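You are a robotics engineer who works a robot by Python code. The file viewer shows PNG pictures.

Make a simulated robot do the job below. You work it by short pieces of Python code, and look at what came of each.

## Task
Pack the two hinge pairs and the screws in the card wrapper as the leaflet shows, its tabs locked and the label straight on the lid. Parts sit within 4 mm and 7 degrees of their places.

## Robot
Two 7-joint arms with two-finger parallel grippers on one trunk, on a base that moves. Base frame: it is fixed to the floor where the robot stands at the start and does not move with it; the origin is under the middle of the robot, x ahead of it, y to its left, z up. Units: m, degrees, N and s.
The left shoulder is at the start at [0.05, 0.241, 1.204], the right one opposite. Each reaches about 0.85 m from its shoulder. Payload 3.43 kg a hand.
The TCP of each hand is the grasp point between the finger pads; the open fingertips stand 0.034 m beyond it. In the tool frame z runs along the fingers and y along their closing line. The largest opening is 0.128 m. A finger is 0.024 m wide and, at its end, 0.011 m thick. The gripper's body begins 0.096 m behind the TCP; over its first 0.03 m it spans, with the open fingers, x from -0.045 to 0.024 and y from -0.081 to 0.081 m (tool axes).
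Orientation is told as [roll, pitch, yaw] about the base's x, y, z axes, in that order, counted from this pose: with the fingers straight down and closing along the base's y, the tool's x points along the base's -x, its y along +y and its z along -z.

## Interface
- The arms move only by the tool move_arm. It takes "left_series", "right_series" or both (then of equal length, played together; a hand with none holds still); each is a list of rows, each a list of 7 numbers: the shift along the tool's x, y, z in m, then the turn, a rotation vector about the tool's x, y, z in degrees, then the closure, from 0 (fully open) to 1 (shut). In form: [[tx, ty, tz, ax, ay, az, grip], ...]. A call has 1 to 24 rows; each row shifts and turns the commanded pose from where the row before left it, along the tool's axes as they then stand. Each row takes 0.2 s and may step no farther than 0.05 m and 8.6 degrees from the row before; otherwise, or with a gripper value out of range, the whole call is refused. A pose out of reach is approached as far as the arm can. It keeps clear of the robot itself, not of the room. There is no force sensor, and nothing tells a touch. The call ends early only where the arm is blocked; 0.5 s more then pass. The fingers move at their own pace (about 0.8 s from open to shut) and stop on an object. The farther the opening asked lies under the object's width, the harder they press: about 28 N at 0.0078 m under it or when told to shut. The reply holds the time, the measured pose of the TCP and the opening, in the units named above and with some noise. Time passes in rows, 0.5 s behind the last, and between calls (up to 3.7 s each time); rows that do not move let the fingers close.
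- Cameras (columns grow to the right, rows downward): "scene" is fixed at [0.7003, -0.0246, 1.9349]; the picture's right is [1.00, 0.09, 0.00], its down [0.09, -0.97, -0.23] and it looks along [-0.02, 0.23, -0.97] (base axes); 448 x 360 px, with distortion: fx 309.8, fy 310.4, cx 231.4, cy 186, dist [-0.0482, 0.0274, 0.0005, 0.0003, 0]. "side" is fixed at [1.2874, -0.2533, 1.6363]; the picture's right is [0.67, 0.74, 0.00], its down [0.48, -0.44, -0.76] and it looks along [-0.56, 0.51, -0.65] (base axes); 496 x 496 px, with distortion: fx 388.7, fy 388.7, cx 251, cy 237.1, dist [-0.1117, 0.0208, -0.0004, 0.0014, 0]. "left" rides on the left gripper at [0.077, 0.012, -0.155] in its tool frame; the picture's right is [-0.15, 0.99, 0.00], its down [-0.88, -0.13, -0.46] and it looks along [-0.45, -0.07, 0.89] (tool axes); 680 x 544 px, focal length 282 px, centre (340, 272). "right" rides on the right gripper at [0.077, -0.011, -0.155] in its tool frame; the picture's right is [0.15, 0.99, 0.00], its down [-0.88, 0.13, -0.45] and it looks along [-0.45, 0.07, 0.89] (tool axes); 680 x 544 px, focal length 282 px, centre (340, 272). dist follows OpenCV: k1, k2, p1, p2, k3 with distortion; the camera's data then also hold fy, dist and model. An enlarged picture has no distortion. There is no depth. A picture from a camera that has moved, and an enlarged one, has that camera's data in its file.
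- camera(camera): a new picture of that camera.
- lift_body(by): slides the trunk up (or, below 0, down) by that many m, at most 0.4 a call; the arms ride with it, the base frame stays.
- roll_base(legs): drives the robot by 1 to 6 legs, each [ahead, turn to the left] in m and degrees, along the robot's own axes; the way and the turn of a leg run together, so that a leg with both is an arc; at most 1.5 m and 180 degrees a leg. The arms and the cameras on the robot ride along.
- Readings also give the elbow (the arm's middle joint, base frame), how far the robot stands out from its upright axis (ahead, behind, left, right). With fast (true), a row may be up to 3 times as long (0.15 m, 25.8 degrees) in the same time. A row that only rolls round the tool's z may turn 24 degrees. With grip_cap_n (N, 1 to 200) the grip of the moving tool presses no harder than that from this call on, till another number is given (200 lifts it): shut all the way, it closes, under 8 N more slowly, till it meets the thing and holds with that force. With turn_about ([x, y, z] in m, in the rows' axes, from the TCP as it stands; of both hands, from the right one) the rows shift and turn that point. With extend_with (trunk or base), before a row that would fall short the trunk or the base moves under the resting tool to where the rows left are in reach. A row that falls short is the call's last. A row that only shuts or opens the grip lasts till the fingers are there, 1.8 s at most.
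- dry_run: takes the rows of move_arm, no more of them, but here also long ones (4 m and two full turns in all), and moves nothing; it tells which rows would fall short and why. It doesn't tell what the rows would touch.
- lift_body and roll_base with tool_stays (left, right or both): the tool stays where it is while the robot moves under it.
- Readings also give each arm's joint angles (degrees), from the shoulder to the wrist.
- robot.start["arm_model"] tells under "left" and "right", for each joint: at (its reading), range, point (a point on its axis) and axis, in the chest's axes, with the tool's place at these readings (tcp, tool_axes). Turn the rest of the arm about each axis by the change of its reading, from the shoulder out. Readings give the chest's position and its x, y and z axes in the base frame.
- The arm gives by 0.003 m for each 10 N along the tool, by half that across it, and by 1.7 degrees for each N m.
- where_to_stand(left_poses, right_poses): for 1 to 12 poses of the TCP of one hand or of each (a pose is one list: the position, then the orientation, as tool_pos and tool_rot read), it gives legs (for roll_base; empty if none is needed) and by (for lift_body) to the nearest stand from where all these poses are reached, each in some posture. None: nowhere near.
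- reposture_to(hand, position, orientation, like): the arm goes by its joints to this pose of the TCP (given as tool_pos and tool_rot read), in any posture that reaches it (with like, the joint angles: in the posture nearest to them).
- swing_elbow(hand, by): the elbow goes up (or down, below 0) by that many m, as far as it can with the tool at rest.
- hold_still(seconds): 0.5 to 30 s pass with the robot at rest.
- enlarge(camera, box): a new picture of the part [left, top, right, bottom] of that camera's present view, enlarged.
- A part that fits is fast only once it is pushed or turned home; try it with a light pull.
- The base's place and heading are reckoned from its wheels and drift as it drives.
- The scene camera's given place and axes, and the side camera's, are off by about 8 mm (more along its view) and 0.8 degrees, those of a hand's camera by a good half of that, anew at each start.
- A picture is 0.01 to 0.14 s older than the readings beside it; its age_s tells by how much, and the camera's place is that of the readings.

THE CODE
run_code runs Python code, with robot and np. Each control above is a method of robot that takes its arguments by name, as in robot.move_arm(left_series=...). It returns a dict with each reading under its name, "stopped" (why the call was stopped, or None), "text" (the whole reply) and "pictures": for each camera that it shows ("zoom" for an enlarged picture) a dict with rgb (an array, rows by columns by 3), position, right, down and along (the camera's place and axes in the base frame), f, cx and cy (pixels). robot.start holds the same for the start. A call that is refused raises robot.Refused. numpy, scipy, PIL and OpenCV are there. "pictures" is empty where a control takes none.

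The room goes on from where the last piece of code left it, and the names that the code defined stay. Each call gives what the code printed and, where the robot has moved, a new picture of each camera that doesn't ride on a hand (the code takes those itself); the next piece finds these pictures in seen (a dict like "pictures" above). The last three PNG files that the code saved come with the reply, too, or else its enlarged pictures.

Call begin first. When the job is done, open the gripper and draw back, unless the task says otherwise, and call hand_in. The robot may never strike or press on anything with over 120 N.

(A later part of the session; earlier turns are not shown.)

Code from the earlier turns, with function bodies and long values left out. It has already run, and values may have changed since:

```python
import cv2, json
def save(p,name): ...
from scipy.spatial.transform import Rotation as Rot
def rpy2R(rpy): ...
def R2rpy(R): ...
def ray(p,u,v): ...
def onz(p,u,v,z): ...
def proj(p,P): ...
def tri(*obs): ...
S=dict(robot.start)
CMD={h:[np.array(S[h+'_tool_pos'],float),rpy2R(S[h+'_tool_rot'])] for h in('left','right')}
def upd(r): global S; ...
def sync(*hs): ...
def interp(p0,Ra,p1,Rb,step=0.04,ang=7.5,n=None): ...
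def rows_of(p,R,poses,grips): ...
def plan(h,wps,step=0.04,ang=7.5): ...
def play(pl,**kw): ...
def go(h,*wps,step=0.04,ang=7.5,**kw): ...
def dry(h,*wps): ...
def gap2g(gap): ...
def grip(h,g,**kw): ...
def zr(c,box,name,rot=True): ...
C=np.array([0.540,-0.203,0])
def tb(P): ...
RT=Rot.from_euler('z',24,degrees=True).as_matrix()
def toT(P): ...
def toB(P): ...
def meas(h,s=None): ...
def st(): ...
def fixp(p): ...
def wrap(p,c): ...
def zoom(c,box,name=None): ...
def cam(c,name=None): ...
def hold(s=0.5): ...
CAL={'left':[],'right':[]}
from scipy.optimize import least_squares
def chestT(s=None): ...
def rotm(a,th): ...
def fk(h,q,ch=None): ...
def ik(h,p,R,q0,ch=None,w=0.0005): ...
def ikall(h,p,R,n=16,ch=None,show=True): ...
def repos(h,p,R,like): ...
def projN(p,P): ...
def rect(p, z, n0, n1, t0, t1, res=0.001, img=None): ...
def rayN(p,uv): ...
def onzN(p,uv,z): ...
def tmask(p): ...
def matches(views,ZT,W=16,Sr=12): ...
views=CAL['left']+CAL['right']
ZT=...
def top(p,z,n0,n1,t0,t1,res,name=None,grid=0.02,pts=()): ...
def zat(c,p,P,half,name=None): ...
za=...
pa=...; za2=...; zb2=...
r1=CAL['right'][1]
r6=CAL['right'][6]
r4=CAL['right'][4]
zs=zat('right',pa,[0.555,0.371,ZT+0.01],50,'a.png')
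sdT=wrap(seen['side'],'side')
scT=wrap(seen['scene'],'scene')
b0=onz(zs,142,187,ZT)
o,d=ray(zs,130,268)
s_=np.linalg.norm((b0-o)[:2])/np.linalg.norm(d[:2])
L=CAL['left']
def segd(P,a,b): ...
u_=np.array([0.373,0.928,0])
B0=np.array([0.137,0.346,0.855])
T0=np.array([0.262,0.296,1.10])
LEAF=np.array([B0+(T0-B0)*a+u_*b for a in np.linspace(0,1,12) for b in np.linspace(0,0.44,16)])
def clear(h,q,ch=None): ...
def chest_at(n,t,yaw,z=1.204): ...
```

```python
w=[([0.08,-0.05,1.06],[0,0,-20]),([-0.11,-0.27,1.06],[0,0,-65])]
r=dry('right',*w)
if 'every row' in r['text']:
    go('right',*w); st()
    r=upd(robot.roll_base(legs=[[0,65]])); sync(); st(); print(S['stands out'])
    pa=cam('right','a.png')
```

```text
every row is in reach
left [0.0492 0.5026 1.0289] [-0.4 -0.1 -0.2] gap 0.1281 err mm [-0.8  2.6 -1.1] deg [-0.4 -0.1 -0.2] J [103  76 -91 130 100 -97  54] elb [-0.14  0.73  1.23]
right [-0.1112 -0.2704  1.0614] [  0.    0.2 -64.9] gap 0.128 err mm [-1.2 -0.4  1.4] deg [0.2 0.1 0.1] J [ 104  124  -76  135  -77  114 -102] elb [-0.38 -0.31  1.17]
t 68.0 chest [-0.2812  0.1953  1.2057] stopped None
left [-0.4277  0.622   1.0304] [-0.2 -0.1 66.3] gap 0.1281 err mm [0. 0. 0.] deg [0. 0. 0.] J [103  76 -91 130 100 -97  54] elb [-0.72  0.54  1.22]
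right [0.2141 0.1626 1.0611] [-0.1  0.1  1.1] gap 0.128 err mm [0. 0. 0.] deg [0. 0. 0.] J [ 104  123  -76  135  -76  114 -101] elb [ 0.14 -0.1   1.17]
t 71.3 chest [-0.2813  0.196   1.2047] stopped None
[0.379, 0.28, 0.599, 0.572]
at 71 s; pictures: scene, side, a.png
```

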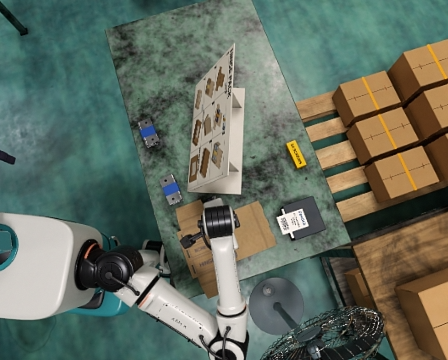

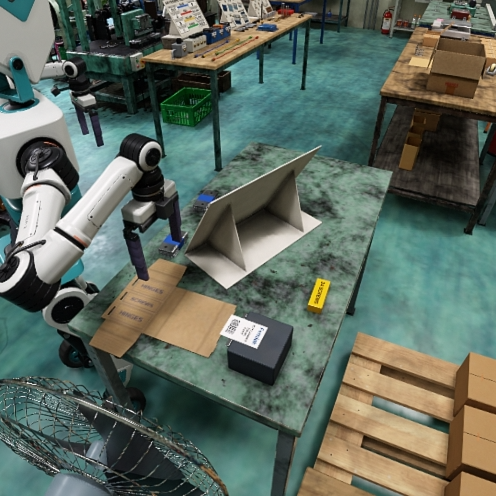

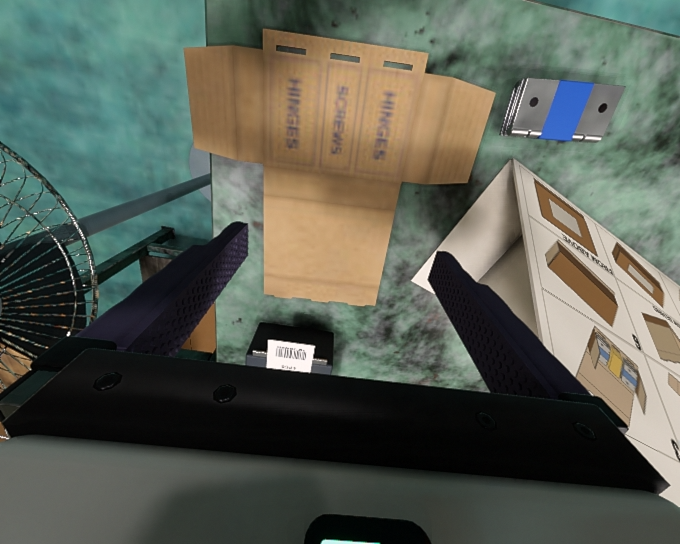

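```python
def prep(p,W=16):
    im,P=rect(p,ZT,0.015,0.62,0.015,0.95); m,_=rect(p,ZT,0.015,0.62,0.015,0.95,img=tmask(p))
    g=cv2.cvtColor(im,cv2.COLOR_RGB2GRAY).astype(np.float32); g=np.log(g+15); g=cv2.GaussianBlur(g,(0,0),1.0)-cv2.GaussianBlur(g,(0,0),6)
    d=np.linalg.norm(P-p['position'],axis=-1); m=(m>250)&(d<0.55)
    return g,cv2.erode(m.astype(np.uint8),np.ones((2*W+1,2*W+1),np.uint8)),P
REF=[prep(p) for p in views]
def reg(ps,apply=True,Sr=22,W=16):
    global C,RT
    A=[];B=[]
    for p in ps:
        g,m,P=prep(p)
        for rg,rm,_ in REF:
            mm=m&rm
            for y in range(W+Sr,mm.shape[0]-W-Sr,12):
                for x in range(W+Sr,mm.shape[1]-W-Sr,12):
                    if not mm[y,x]: continue
                    c=cv2.matchTemplate(rg[y-W-Sr:y+W+Sr+1,x-W-Sr:x+W+Sr+1],g[y-W:y+W+1,x-W:x+W+1],cv2.TM_CCOEFF_NORMED)
                    v,u=np.unravel_index(c.argmax(),c.shape)
                    if c[v,u]<0.78 or min(u,v)==0 or max(u,v)==2*Sr: continue
                    du=0.5*(c[v,u-1]-c[v,u+1])/(c[v,u-1]-2*c[v,u]+c[v,u+1]);dv=0.5*(c[v-1,u]-c[v+1,u])/(c[v-1,u]-2*c[v,u]+c[v+1,u])
                    A.append(P[y,x,:2]);B.append(P[y,x,:2]-0.001*np.array([v+dv-Sr,u+du-Sr]))
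    A=np.array(A);B=np.array(B)
    if len(A)<6: print('too few',len(A)); return
    def fr(x):
        c,s=np.cos(x[2]),np.sin(x[2]); return ((A@np.array([[c,s],[-s,c]])+x[:2])-B).ravel()*1000
    x=least_squares(fr,np.r_[np.median(B-A,0),0],loss='cauchy',f_scale=0.7,x_scale=0.001).x
    e=np.linalg.norm(fr(x).reshape(-1,2),axis=1)
    print('reg n',len(A),'inl',(e<1.5).sum(),'shift mm',x[:2]*1000,'yaw',np.degrees(x[2]),'median shift',np.median(B-A,0)*1000,'span',A[e<1.5].min(0),A[e<1.5].max(0))
    if apply:
        Q=Rot.from_euler('z',x[2]).as_matrix(); d=np.r_[x[:2],0]
        RT=RT@Q.T; C=C-RT@d
        for h in CMD: CMD[h]=[Q@CMD[h][0]+d,Q@CMD[h][1]]
    return x
reg([pa])
w=[([0.30,0.13,1.05],[0,-10,4]),([0.46,0.16,1.02],[0,-25,4]),([0.54,0.26,1.0],[0,-25,4]),([0.54,0.345,0.95],[0,-25,4]),([0.555,0.347,0.885],[0,-25,4])]
r=dry('right',*w)
q=np.array(S['right_joint angles'])
for a in w:
    q,e,m=ik('right',np.array(a[0]),a[1],q); print(np.round(q).astype(int),round(e,4),round(m),clear('right',q),np.round(fk('right',q)[2][3],2))
```

```text
reg n 721 inl 563 shift mm [-2.0868 -3.8583] yaw -0.6484990109443538 median shift [ 1.2947 -6.5134] span [0.054 0.06 ] [0.486 0.54 ]
every row is in reach
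[  76  132  -68  127  -84   88 -122] 0.0001 15 (np.float64(0.355), np.float64(0.249), np.float64(0.169)) [ 0.1  -0.13  1.26]
[  56  119  -67  105  -97   64 -124] 0.0 28 (np.float64(0.349), np.float64(0.219), np.float64(0.202)) [ 0.17 -0.07  1.29]
[  -4  107  -16   80  -90   58 -125] 0.0 40 (np.float64(0.297), np.float64(0.208), np.float64(0.212)) [0.24 0.04 1.29]
[ -45  119    7   70  -77   46 -119] 0.0001 21 (np.float64(0.245), np.float64(0.159), np.float64(0.163)) [0.26 0.14 1.3 ]
[ -62  125    6   62  -62   34 -124] 0.0004 4 (np.float64(0.2), np.float64(0.131), np.float64(0.163)) [0.26 0.19 1.27]
at 71 s; pictures: scene, side
```

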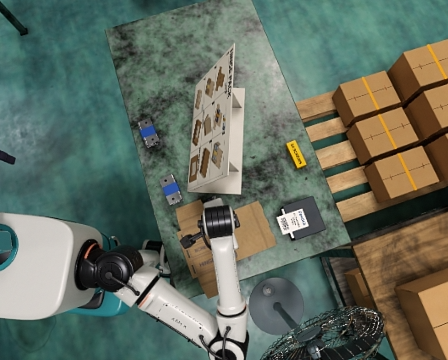

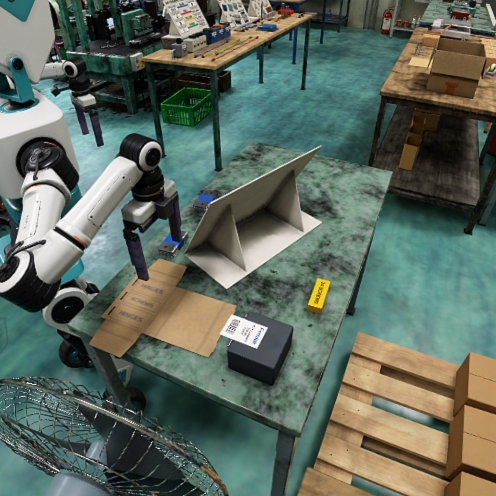

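```python
go('right',w[0]); hold(0.5); pL1=cam('right'); zL1=zat('right',pL1,[0.46,0.14,0.92],60,'a.png')
go('right',([0.46,0.15,1.04],[0,-15,4])); hold(0.5); pL2=cam('right'); zL2=zat('right',pL2,[0.46,0.14,0.92],90,'b.png'); st()
go('right',w[2]); hold(0.5); st(); pS=cam('right','c.png'); print(clear('right',S['right_joint angles']))
```

```text
left [-0.4229  0.6231  1.0304] [-0.2 -0.1 65.7] gap 0.1281 err mm [-0.2  0.1  0. ] deg [ 0.  0. -0.] J [103  76 -91 130 100 -97  54] elb [-0.71  0.54  1.22]
right [0.4626 0.1492 1.0427] [ -0.2 -15.    4.2] gap 0.128 err mm [ 2.6 -0.8  2.7] deg [-0.2 -0.   0.1] J [  84  111  -75   94  -98   89 -136] elb [ 0.19 -0.06  1.22]
t 74.7 chest [-0.2809  0.1953  1.2049] stopped None
left [-0.4228  0.6231  1.0304] [-0.2 -0.1 65.7] gap 0.1281 err mm [-0.1  0.2  0. ] deg [ 0.  0. -0.] J [103  76 -91 130 100 -97  54] elb [-0.71  0.54  1.22]
right [0.5408 0.2591 1.0023] [  0.1 -25.1   4.1] gap 0.128 err mm [ 0.8 -0.9  2.3] deg [ 0.1 -0.1  0.1] J [  78   92  -76   80 -109   75 -128] elb [0.25 0.02 1.21]
t 76.5 chest [-0.2808  0.1953  1.2049] stopped None
(np.float64(0.28), np.float64(0.2), np.float64(0.212))
at 76 s; pictures: scene, side, a.png, b.png, c.png
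```

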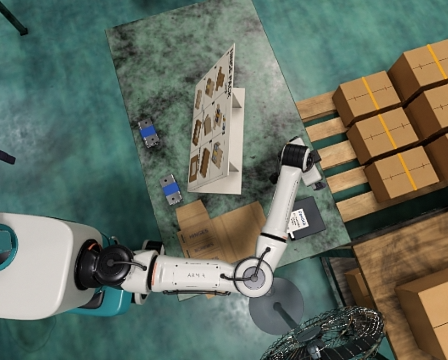

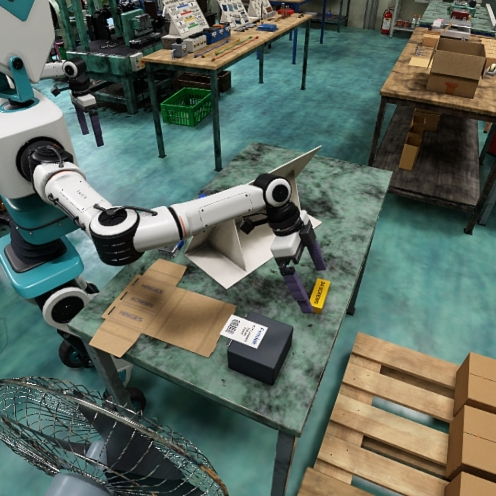

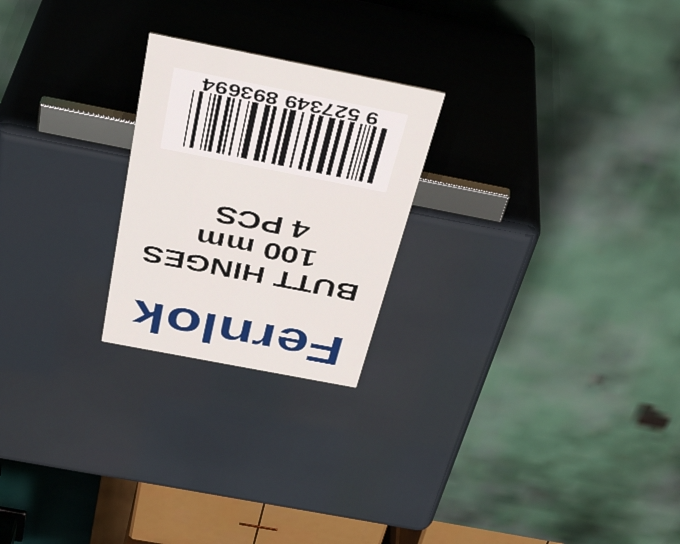

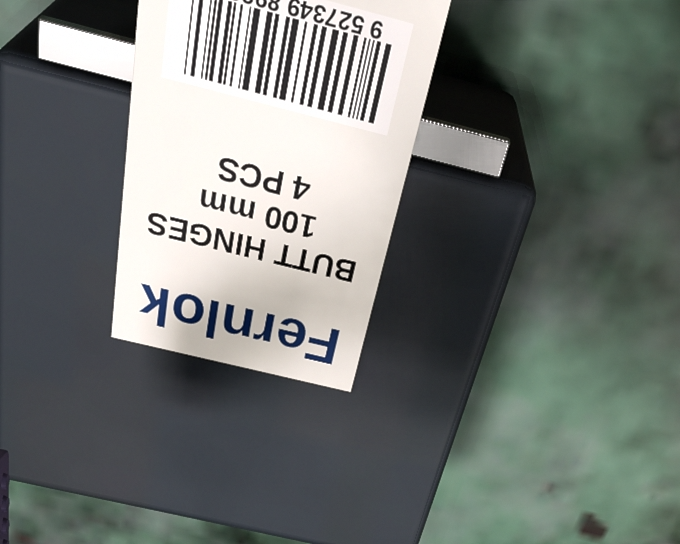

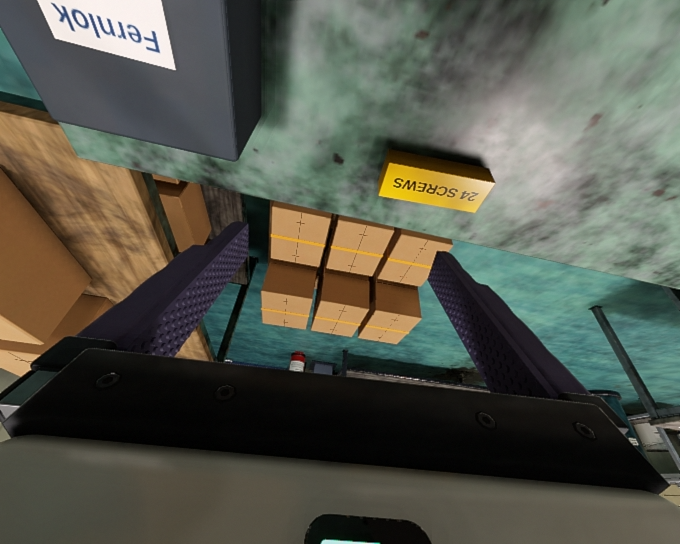

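```python
print('label far',tri((zL1,102,341),(zL2,111,337),(pS,52,37)),tri((zL1,357,388),(zL2,351,392),(pS,175,70)))
print('plate',tri((zL1,41,102),(zL2,40,20)),tri((zL1,510,193),(zL2,510,142)))
zl=tri((zL1,357,388),(zL2,351,392),(pS,175,70))[0][2]
print('near',onz(zL1,149,33,zl),onz(zL1,446,93,zl))
print(tri((zL1,149,33),(r4,522,312)),tri((zL1,446,93),(r4,571,252)))
print('box',tri((pS,387,162),(zs,130,268)),tri((pS,495,182),(zs,433,334)),tri((pS,379,196),(zs,80,281)))
go('right',([0.53,0.34,0.97],[0,-22,4])); hold(0.5); st(); print(clear('right',S['right_joint angles']))
pS2=cam('right','a.png'); zS2=zat('right',pS2,[0.562,0.347,0.87],90)
top(zS2,ZT+0.025,0.5,0.62,0.26,0.43,0.00025,'b.png')
```

```text
label far (array([0.4798, 0.0889, 0.9359]), [0.0004, 0.0011, 0.0008]) (array([0.482 , 0.1483, 0.9337]), [0.0001, 0.0008, 0.0009])
plate (array([0.4178, 0.0697, 0.9301]), [0.0001, 0.0001]) (array([0.4192, 0.1694, 0.9287]), [0.0001, 0.0001])
near [0.3922 0.0901 0.9337] [0.3926 0.1499 0.9337]
(array([0.391 , 0.0894, 0.9323]), [0.0019, 0.0019]) (array([0.3949, 0.1501, 0.9292]), [0.0009, 0.0009])
box (array([0.5363, 0.2908, 0.877 ]), [0.0001, 0.0001]) (array([0.532 , 0.3906, 0.8768]), [0.0007, 0.0007]) (array([0.5728, 0.2938, 0.8773]), [0.001, 0.001])
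left [-0.4228  0.623   1.0304] [-0.2 -0.1 65.7] gap 0.1281 err mm [-0.1  0.   0. ] deg [ 0.  0. -0.] J [103  76 -91 130 100 -97  54] elb [-0.71  0.54  1.22]
right [0.5298 0.3384 0.9709] [  0.1 -22.    4.2] gap 0.128 err mm [-0.2 -1.6  0.9] deg [0.1 0.  0.2] J [  77   79  -76   72 -111   77 -124] elb [0.27 0.09 1.19]
t 78.0 chest [-0.2809  0.1952  1.2049] stopped None
(np.float64(0.224), np.float64(0.153), np.float64(0.174))
at 78 s; pictures: scene, side, a.png, b.png
```

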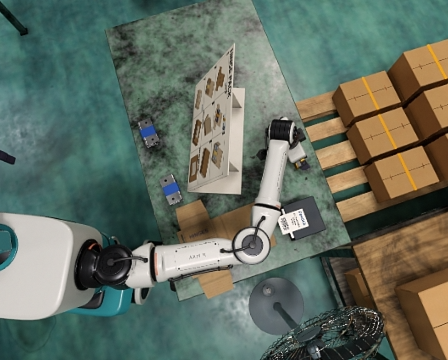

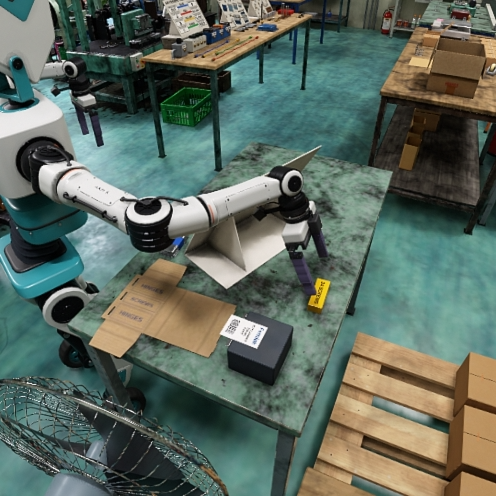

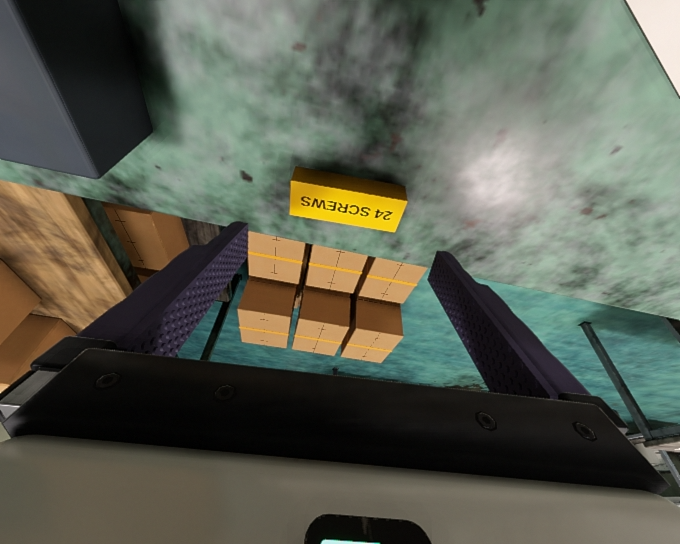

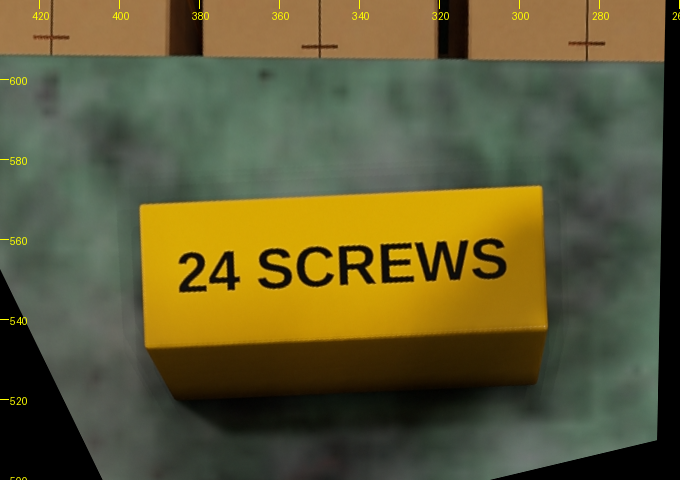

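```python
def tipp(tip,rpy,off=(0,0,0.034)):
    R=np.array(rpy,float) if np.ndim(rpy)==2 else rpy2R(rpy)
    return (np.array(tip,float)-R@np.array(off),R)
def tip(h,off=(0,0,0.034)):
    p,R=meas(h); return p+R@np.array(off)
def settle(h,n=1):
    # remove the standing offset between aim and reading
    for i in range(n):
        hold(0.5); p,R=meas(h); t=[CMD[h][0].copy(),CMD[h][1].copy()]
        CMD[h]=[p,R]; go(h,(t[0],t[1]))
go('right',tipp([0.5564,0.344,0.895],[0,-20,2.7])); settle('right'); st()
go('right',tipp([0.5564,0.344,0.861],[0,-20,2.7]),step=0.015); hold(0.5); st(); print(tip('right'),clear('right',S['right_joint angles']))
pa=cam('right','a.png'); zoom('side',[270,230,370,330],'b.png')
```

```text
left [-0.4228  0.623   1.0304] [-0.2 -0.1 65.7] gap 0.1281 err mm [-0.1  0.   0. ] deg [ 0.  0. -0.] J [103  76 -91 130 100 -97  54] elb [-0.71  0.54  1.22]
right [0.5457 0.3432 0.9271] [  0.4 -19.8   2.6] gap 0.128 err mm [ 0.9 -0.2  0.2] deg [ 0.4  0.2 -0. ] J [  72   74  -77   61 -108   72 -127] elb [0.27 0.11 1.18]
t 79.7 chest [-0.2809  0.1952  1.2049] stopped None
left [-0.4228  0.623   1.0303] [-0.2 -0.1 65.7] gap 0.1281 err mm [-0.1  0.  -0.1] deg [ 0.  0. -0.] J [102  76 -91 130 100 -96  54] elb [-0.71  0.55  1.23]
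right [0.5434 0.3433 0.8932] [  0.3 -20.    2.6] gap 0.128 err mm [-1.4 -0.2  0.3] deg [ 0.3  0.  -0. ] J [  70   73  -81   60 -106   66 -126] elb [0.27 0.11 1.17]
t 81.3 chest [-0.2821  0.1948  1.2081] stopped None
[0.555  0.344  0.8613] (np.float64(0.194), np.float64(0.131), np.float64(0.171))
at 81 s; pictures: scene, side, a.png, b.png
```

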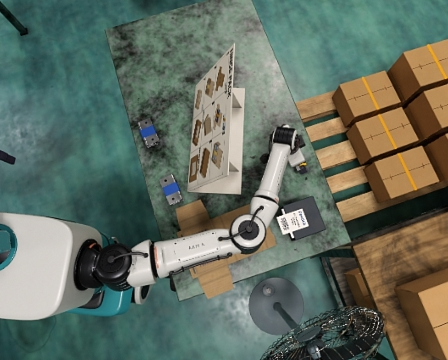

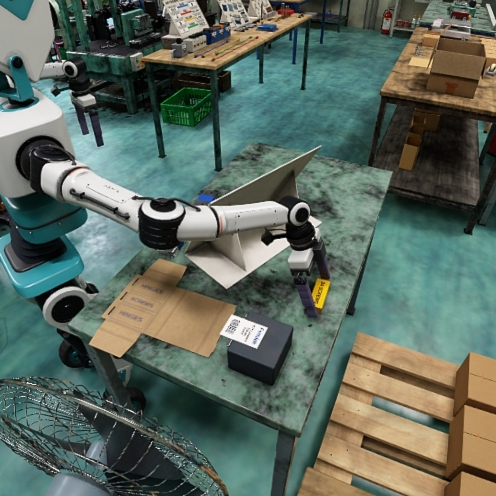

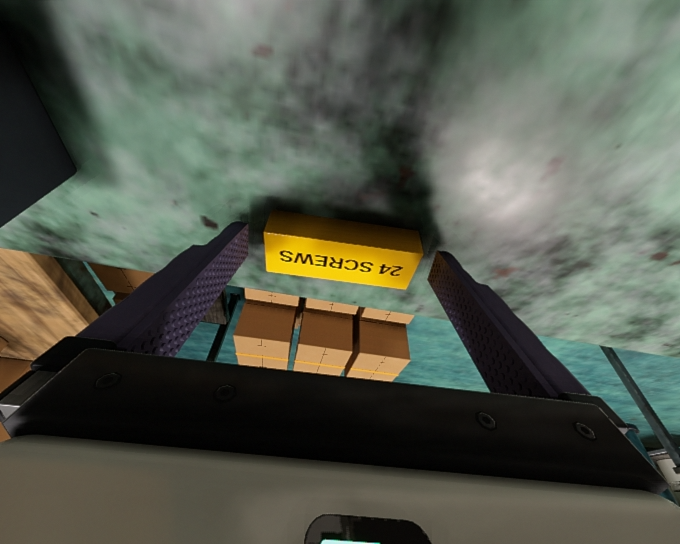

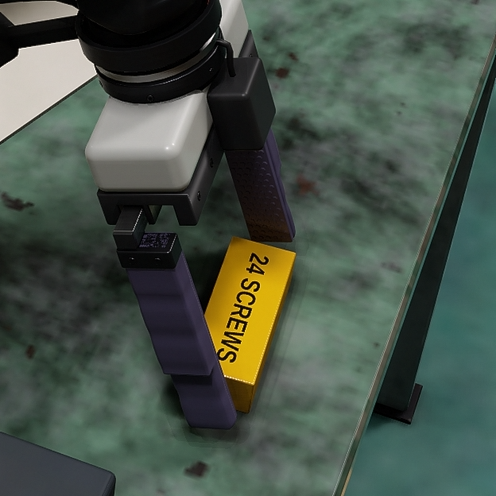

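```python
grip('right',1.0,grip_cap_n=20); hold(0.5); st()
zg=zoom('right',[240,180,440,340],'a.png'); gp=meas('right')
top(zg,ZT+0.025,0.5,0.62,0.26,0.43,0.00025,'b.png')
go('right',([0.54,0.343,0.97],None),step=0.03)
w=[([0.53,0.24,1.03],[0,-20,3]),([0.40,0.13,1.04],[0,-20,20]),([0.25,0.12,1.02],[0,-20,60]),([0.135,0.125,0.97],[0,-20,92]),([0.131,0.13,0.896],[0,-20,92])]
dry('right',*w); ikall('right',*w[-1],n=8)
```

```text
left [-0.4229  0.6231  1.0304] [-0.2 -0.1 65.7] gap 0.1281 err mm [-0.2  0.1  0. ] deg [ 0.  0. -0.] J [102  76 -91 130 100 -96  54] elb [-0.71  0.55  1.23]
right [0.5434 0.3431 0.8933] [  0.3 -20.    2.6] gap 0.0996 err mm [-1.4 -0.4  0.4] deg [ 0.3  0.  -0. ] J [  70   73  -81   60 -106   66 -126] elb [0.27 0.11 1.17]
t 83.3 chest [-0.2821  0.1948  1.2081] stopped None
right hand would fall short: row 3, 4, 5 (row 3: joint 7 at its end (1 is at the shoulder); short by 0.058 m and 15.0 degrees; the last pose is in reach with the trunk moved by -0.2 m; with extend_with the robot looks for a place from which the rows are in reach)
at 84 s; pictures: scene, side, a.png, b.png
```

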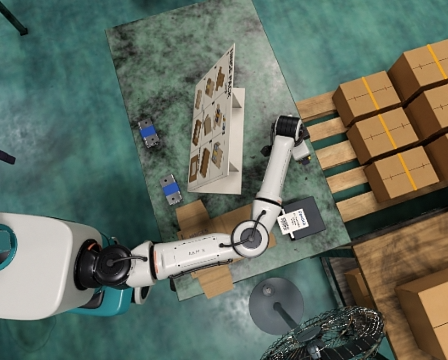

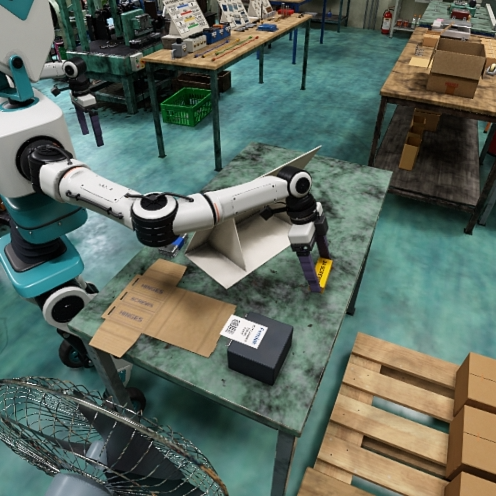

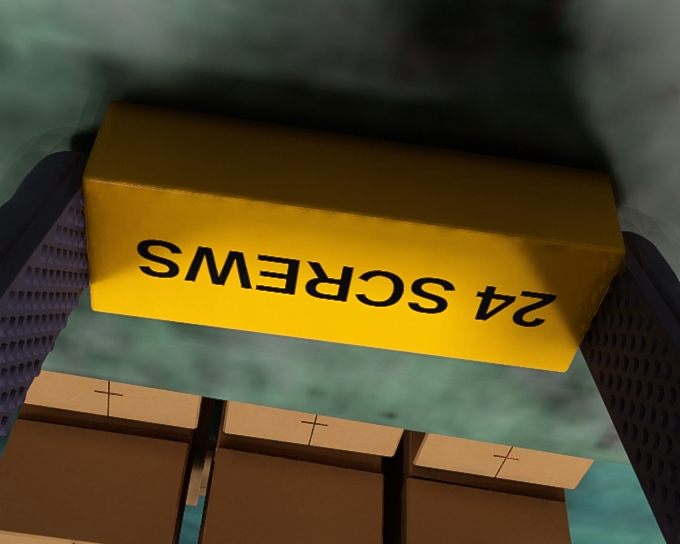

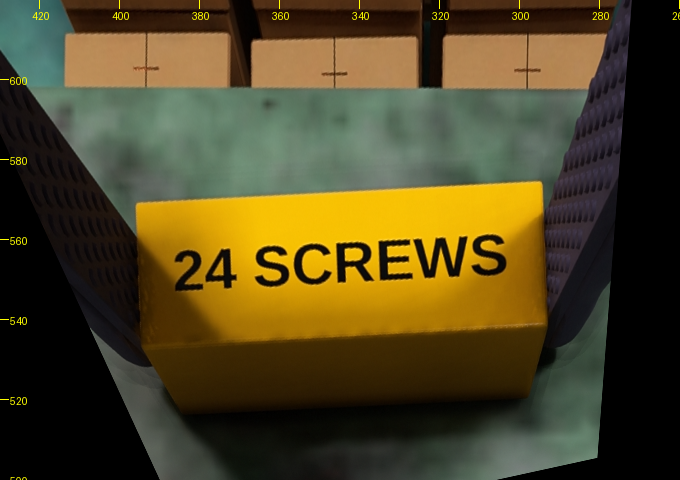

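```python
obj_s=(gp[1].T@(np.array([0.5530,0.344,ZT])-gp[0]), gp[1].T@Rot.from_euler('z',2.8,degrees=True).as_matrix())
go('right',([0.53,0.24,1.03],[0,-20,3]),([0.42,0.13,1.04],[0,-20,5]),([0.30,0.12,1.04],[0,-20,10])); st()
r=upd(robot.roll_base(legs=[[0,-65]],tool_stays='right')); sync(); st(); print(r['stopped'],S['robot x, y, heading'])
hold(0.5); pa=cam('right','a.png'); pb=cam('left','b.png')
```

```text
left [-0.4227  0.6232  1.03  ] [-0.3  0.  65.7] gap 0.1281 err mm [-0.   0.2 -0.4] deg [-0.1 -0.  -0. ] J [104  76 -92 130 100 -97  54] elb [-0.71  0.54  1.23]
right [0.2997 0.1198 1.0383] [  0.4 -19.9  10.1] gap 0.0996 err mm [-0.3 -0.2 -1.7] deg [0.4 0.2 0.2] J [  89  139  -76  135  -96   86 -128] elb [ 0.07 -0.15  1.21]
t 87.0 chest [-0.281   0.1953  1.2044] stopped None
left [0.053  0.4984 1.0293] [ 0.   0.  -0.4] gap 0.1281 err mm [0. 0. 0.] deg [0. 0. 0.] J [102  76 -90 130 100 -97  55] elb [-0.13  0.73  1.23]
right [0.299  0.107  1.0396] [  0.1 -19.9   8.8] gap 0.0996 err mm [0. 0. 0.] deg [0. 0. 0.] J [  88   23  -77   85 -108   89 -130] elb [ 0.06 -0.15  1.2 ]
t 96.8 chest [-0.2812  0.1945  1.2065] stopped None
None [0.205, -0.1393, 24.2]
at 97 s; pictures: scene, side, a.png, b.png
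```

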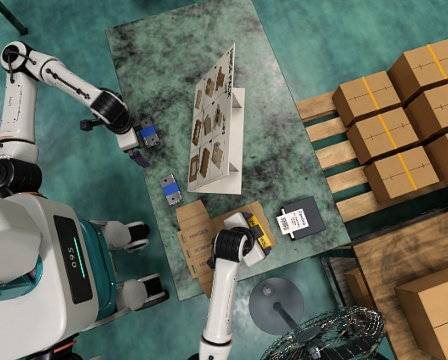

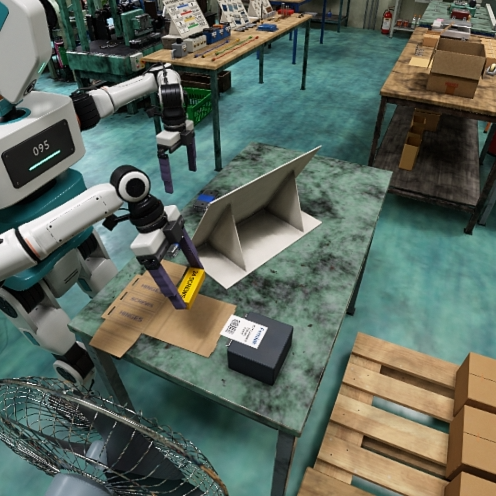

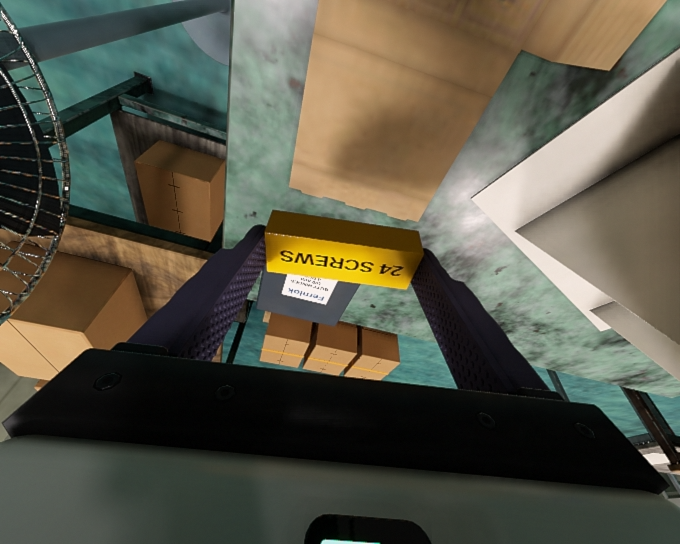

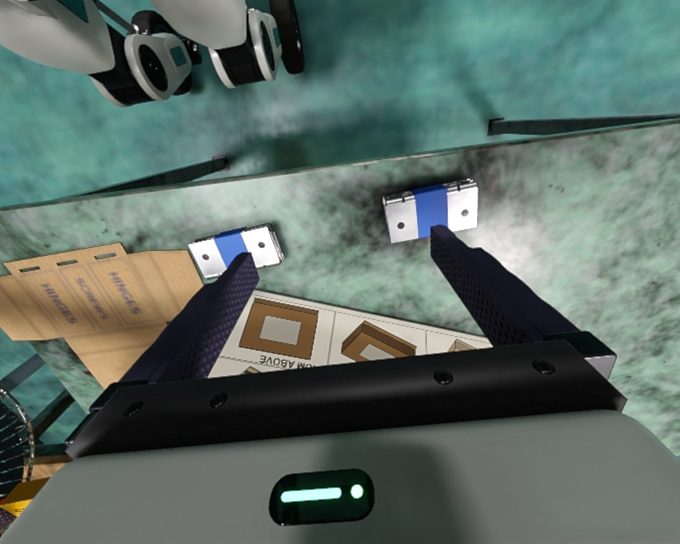

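```python
reg([pa,pb])
def place_pose(obj,pos,yaw):
    Ro=Rot.from_euler('z',yaw,degrees=True).as_matrix(); R=Ro@obj[1].T
    return (np.array(pos,float)-R@obj[0],R)
for yaw in (92,-88):
    P=place_pose(obj_s,[0.131,0.14,ZT+0.004],yaw); print(P[0],R2rpy(P[1]))
    dry('right',(P[0]+[0.05,0,0.1],[0,-20,yaw/2]),(P[0]+[0,0,0.06],P[1]),P); ikall('right',*P,n=10)
```

```text
reg n 705 inl 518 shift mm [2.3061 5.3189] yaw 1.0168900373999297 median shift [-6.1716  7.7156] span [0.054 0.24 ] [0.258 0.852]
[0.1318 0.1304 0.8973] [  0.3    -20.      91.7515]
right hand would fall short: row 2, 3 (row 2: joint 7 at its end (1 is at the shoulder); short by 0.035 m and 25.0 degrees; another posture of the arm reaches the last pose; with extend_with the robot looks for a place from which the rows are in reach)
   [ 73  39 -86 109  84 -69 -24] margin 35 elb [ 0.01 -0.22  1.14]
   [  56   36  -64  109 -106   84  153] margin 19 elb [-0.01 -0.21  1.07]
[0.1302 0.1496 0.8973] [  0.3    -20.     -88.2485]
every row is in reach
   [  96    4 -112   90  -87   88   -7] margin 27 elb [ 0.08 -0.05  1.23]
   [  82    8  -96   90   79 -103  172] margin 0 elb [ 0.08 -0.06  1.16]
at 97 s; pictures: scene, side
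```

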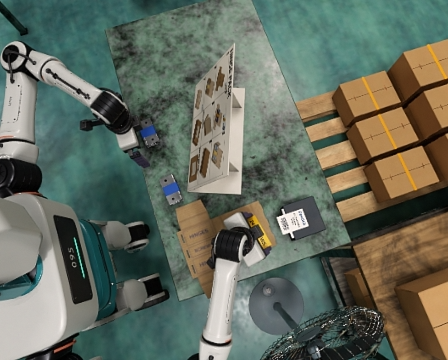

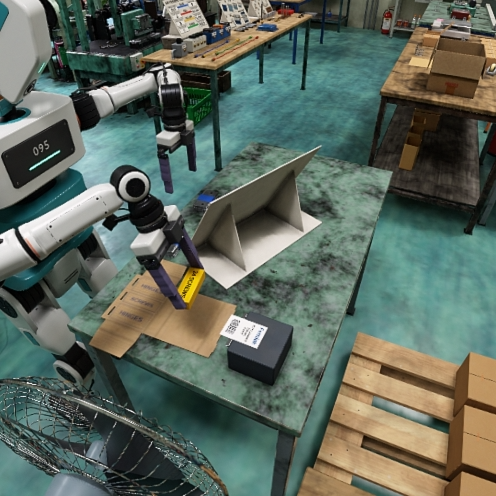

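```python
P=place_pose(obj_s,[0.131,0.14,ZT+0.004],92)
w=[([0.16,0.11,0.98],[0,-5,0]),([0.15,0.11,0.97],[0,0,-90]),([0.15,0.11,0.97],[0,0,-180]),([0.14,0.12,0.97],[0,-5,-260]),(P[0]+[0,0,0.06],P[1])]
r=dry('right',*w,P)
if 'every row' in r['text']:
    go('right',*w); settle('right'); hold(0.5); st()
    pa=cam('right','a.png'); za=zat('right',pa,[0.131,0.14,ZT],170)
    top(za,ZT+0.003,0.04,0.22,0.03,0.25,0.00025,'b.png',grid=0.01)
```

```text
every row is in reach
left [0.0466 0.5044 1.0292] [0.1 0.  0.6] gap 0.1281 err mm [ 0.1 -0.2 -0.1] deg [ 0.1  0.  -0. ] J [102  76 -90 130 100 -97  55] elb [-0.15  0.73  1.23]
right [0.1311 0.1314 0.9561] [  0.5 -20.   91.6] gap 0.0996 err mm [-0.7  1.  -1.2] deg [-0.   0.2 -0.1] J [ 65  36 -66 111 -98  87 158] elb [ 0.01 -0.21  1.11]
t 108.2 chest [-0.281   0.1948  1.2075] stopped None
at 108 s; pictures: scene, side, a.png, b.png
```

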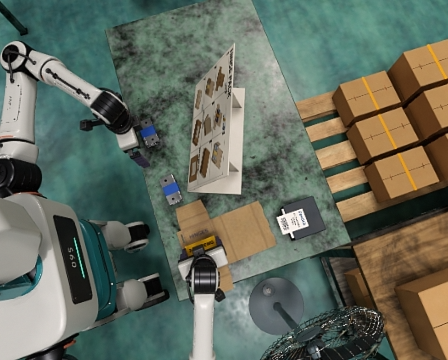

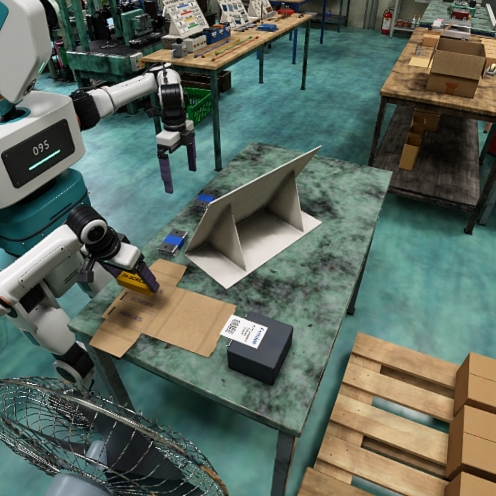

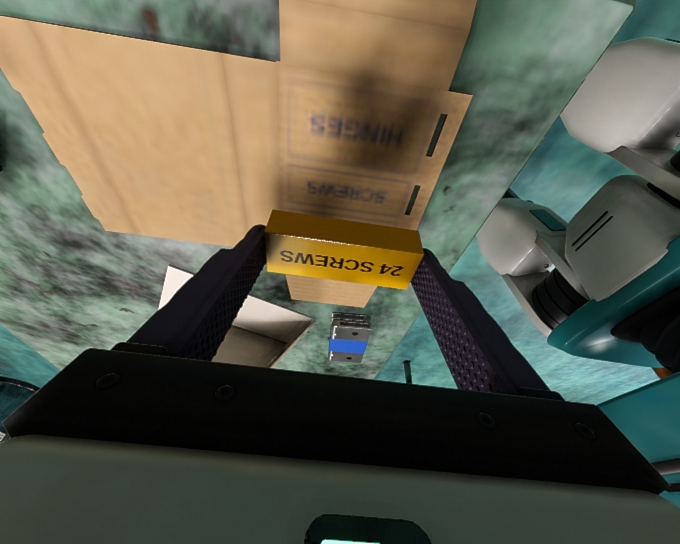

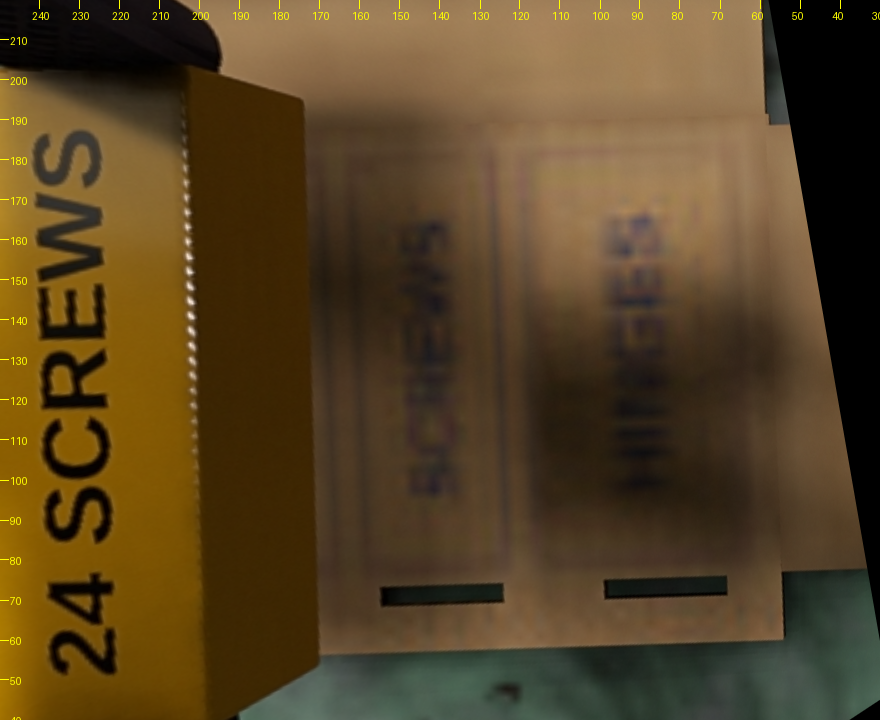

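```python
P=place_pose(obj_s,[0.1295,0.1425,ZT+0.008],91.9)
go('right',P,step=0.02); settle('right'); hold(0.5); st()
pa=cam('right'); za=zat('right',pa,[0.131,0.13,ZT],130,'a.png')
top(za,ZT+0.003,0.04,0.22,0.03,0.25,0.00025,'b.png',grid=0.01)
top(za,ZT+0.008,0.04,0.22,0.03,0.25,0.00025,'c.png',grid=0.01)
```

```text
left [0.0465 0.5045 1.0292] [0.  0.  0.6] gap 0.1281 err mm [ 0.1 -0.1 -0.1] deg [0. 0. 0.] J [102  76 -90 130 100 -97  55] elb [-0.15  0.73  1.23]
right [0.1303 0.1324 0.9011] [ -0.1 -19.7  91.8] gap 0.0996 err mm [-0.  -0.5 -0.2] deg [-0.3 -0.4 -0. ] J [  60   37  -69  110 -104   81  155] elb [ 0.   -0.21  1.08]
t 110.7 chest [-0.281   0.1948  1.2075] stopped None
at 111 s; pictures: scene, side, a.png, b.png, c.png
```

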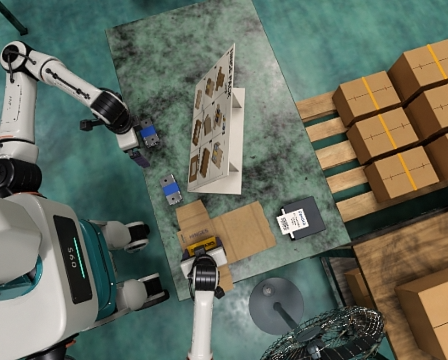

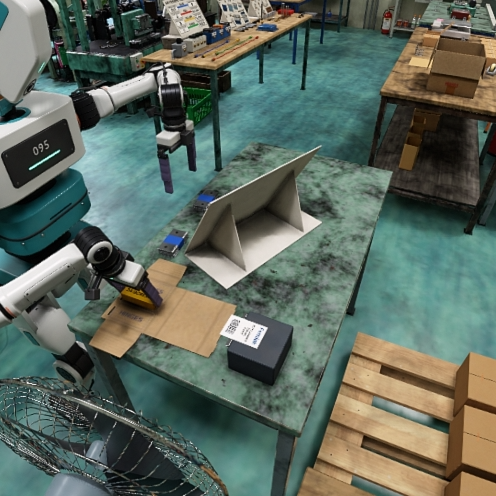

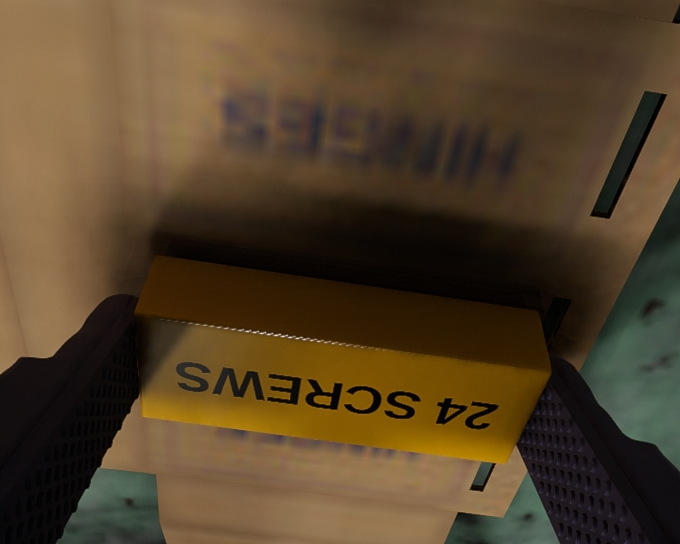

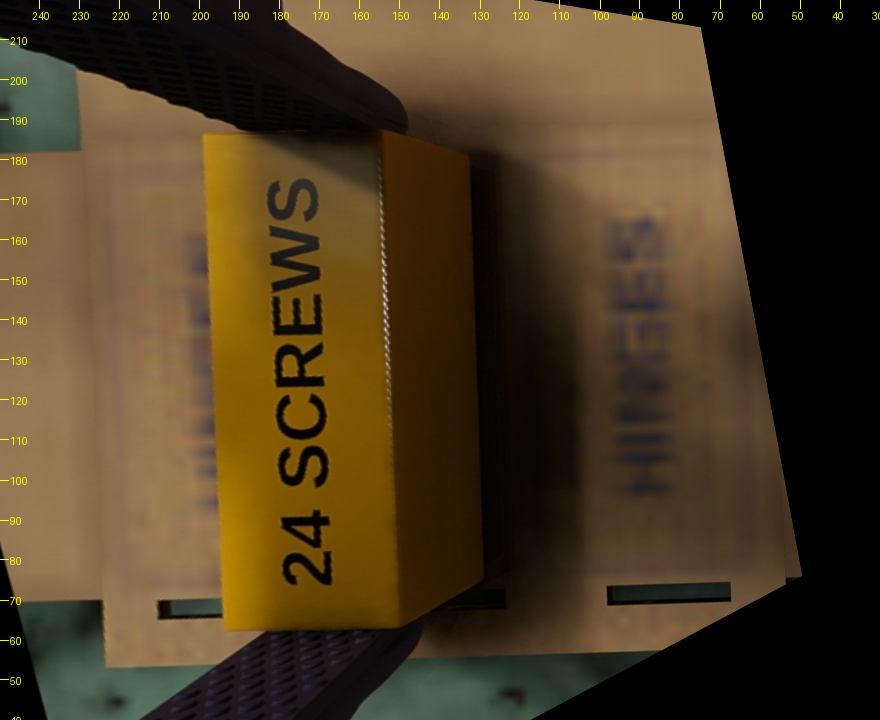

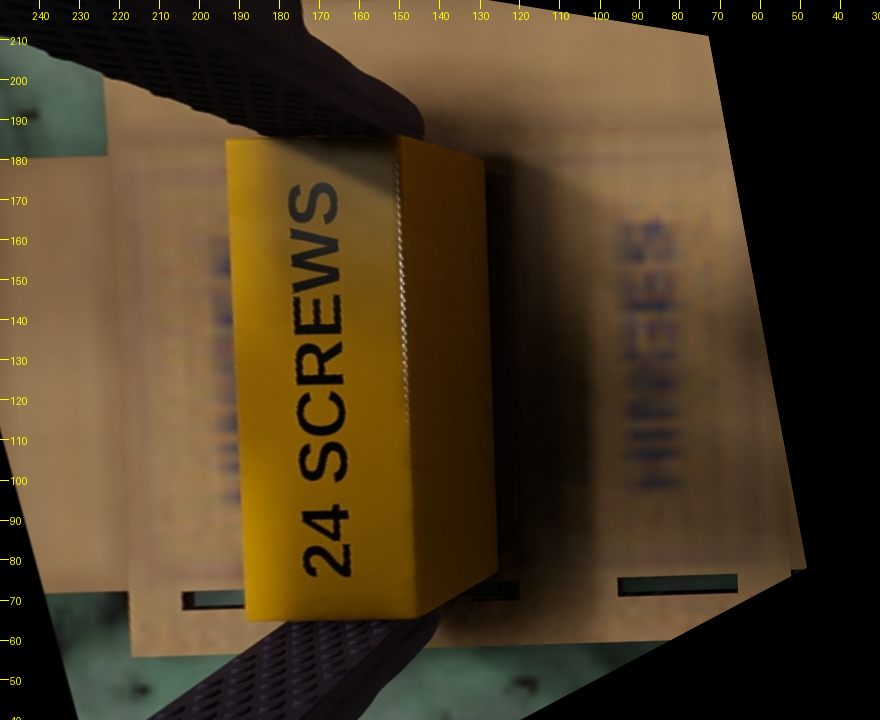

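```python
P=place_pose(obj_s,[0.1298,0.1420,ZT+0.0025],91.9)
go('right',P,step=0.003); hold(0.5); st()
za=zat('right',pa,[0.131,0.13,ZT],130)
top(za,ZT+0.003,0.04,0.22,0.03,0.25,0.00025,'a.png',grid=0.01)
grip('right',gap2g(0.118)); hold(0.5)
go('right',(P[0]+[0,0,0.03],None),step=0.015); go('right',([0.135,0.16,0.98],[0,0,92],0)); hold(0.5); st()
pa=cam('right'); za=zat('right',pa,[0.131,0.14,ZT],130,'b.png')
top(za,ZT+0.029,0.04,0.22,0.03,0.25,0.00025,'c.png',grid=0.01)
```

```text
left [0.0464 0.5045 1.0292] [0.  0.  0.6] gap 0.1281 err mm [-0.  -0.1 -0.1] deg [0. 0. 0.] J [102  76 -90 130 100 -97  55] elb [-0.15  0.73  1.23]
right [0.1318 0.1331 0.8958] [  0.3 -19.8  91.8] gap 0.0996 err mm [ 1.2  0.8 -0. ] deg [-0.2 -0.   0.1] J [  59   37  -69  109 -104   81  155] elb [-0.   -0.21  1.08]
t 111.9 chest [-0.2811  0.1948  1.2075] stopped None
left [0.0465 0.5044 1.0293] [0.1 0.  0.6] gap 0.1281 err mm [ 0.  -0.2  0. ] deg [ 0.1  0.  -0. ] J [102  76 -90 130 100 -97  55] elb [-0.14  0.73  1.22]
right [0.1338 0.1602 0.9772] [-0.3 -0.1 92.3] gap 0.1281 err mm [-1.2  0.2 -2.8] deg [ 0.1 -0.3  0.3] J [ 78  19 -75 102 -99 103 168] elb [ 0.07 -0.13  1.15]
t 115.6 chest [-0.2825  0.1937  1.2037] stopped None
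at 116 s; pictures: scene, side, a.png, b.png, c.png
```

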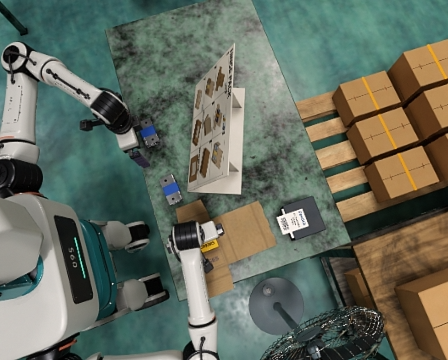

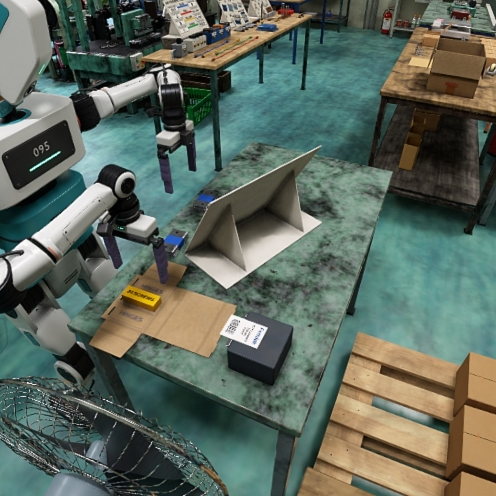

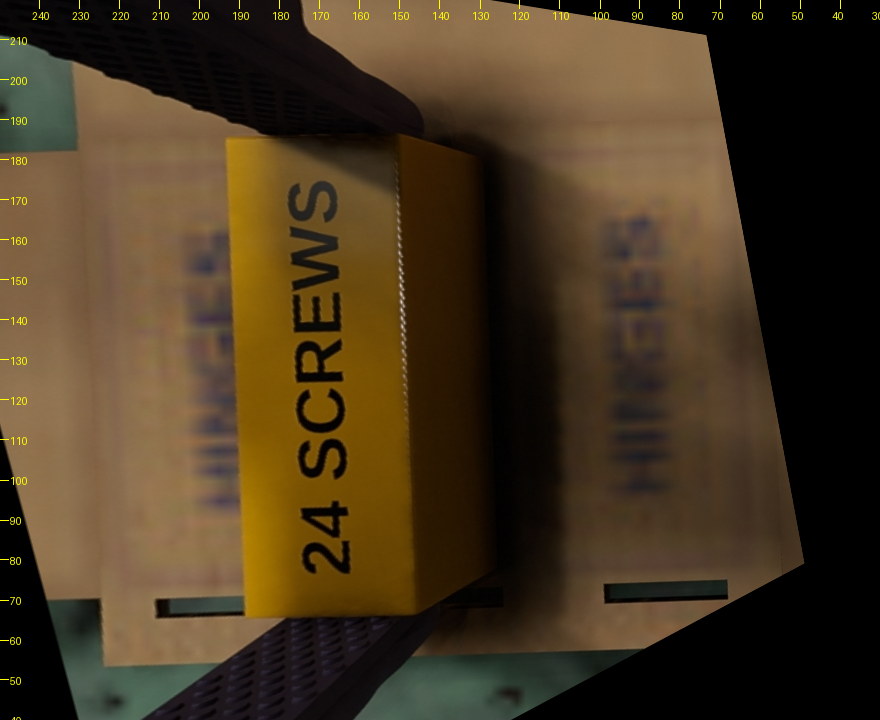

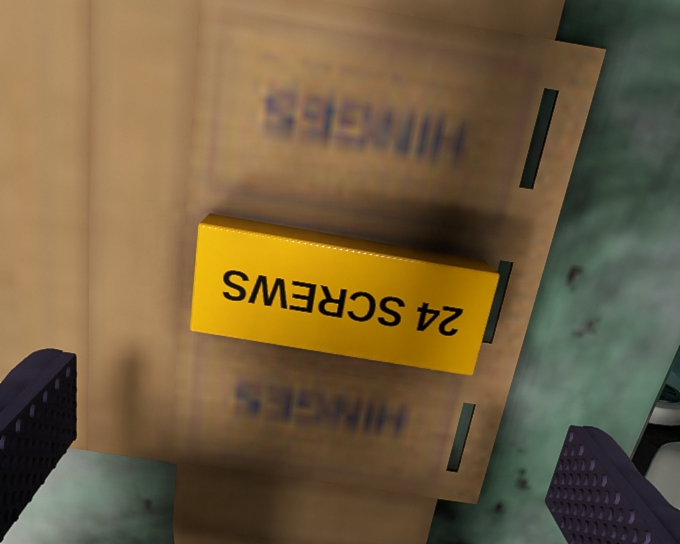

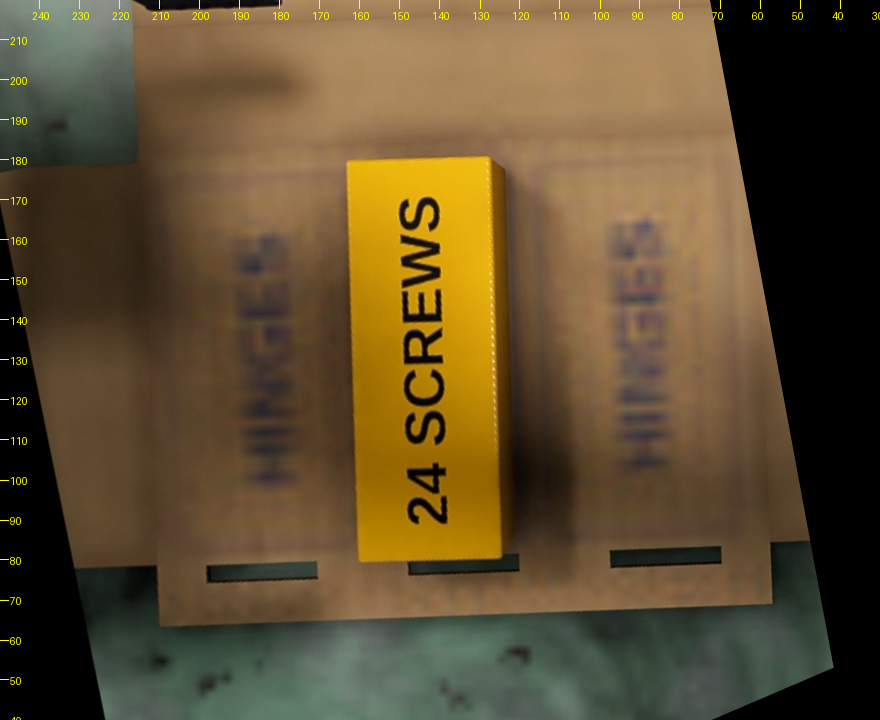

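```python
ZC=ZT+0.003
cs=[onz(za,u,v,ZC) for u,v in [(605,49),(477,503)]]; print(cs,np.linalg.norm(cs[0]-cs[1]))
d=(cs[1]-cs[0]); d/=np.linalg.norm(d); fw=np.array([d[1],-d[0],0]); mid=(cs[0]+cs[1])/2
print('yaw',np.degrees(np.arctan2(fw[1],fw[0])),'front mid',mid,'parts centre',mid+fw*0.072)
bx=np.mean([onz(za,u,v,ZT+0.029) for u,v in [(200,222),(499,271),(473,375),(191,330)]],0); print('box',bx,(bx-mid)@fw,(bx-mid)@d)
w=[([0.13,0.11,0.99],[0,0,180]),([0.12,0.05,1.0],[0,0,270]),([0.10,0.0,1.02],[0,0,360])]
go('right',*w)
go('left',([0.085,0.605,0.98],[0,0,4])); settle('left'); hold(0.5); st()
pa=cam('left'); zh=zat('left',pa,[0.066,0.605,ZT+0.02],90,'a.png')
top(zh,ZT+0.0235,0.01,0.13,0.53,0.68,0.0002,'b.png',grid=0.01)
```

```text
[array([0.062 , 0.054 , 0.8542]), array([0.0552, 0.2225, 0.8542])] 0.16865158613126915
yaw 2.2877552962696717 front mid [0.0586 0.1382 0.8542] parts centre [0.1305 0.1411 0.8542]
box [0.1302 0.1436 0.8802] 0.07174134693797418 0.0024675661956552364
left [0.0856 0.6059 0.9802] [0.1 0.1 4.4] gap 0.1281 err mm [0.6 0.9 0.2] deg [0.1 0.1 0.4] J [ 94  83 -93 115  91 -91  36] elb [-0.18  0.75  1.21]
right [0.1004 0.0007 1.0185] [ 0.  -0.5  0.1] gap 0.1281 err mm [ 0.4  0.7 -1.5] deg [ 0.  -0.5  0.1] J [  85   51  -74  121  -87  102 -109] elb [-0.02 -0.27  1.19]
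t 126.2 chest [-0.2808  0.1962  1.204 ] stopped None
at 126 s; pictures: scene, side, a.png, b.png
```

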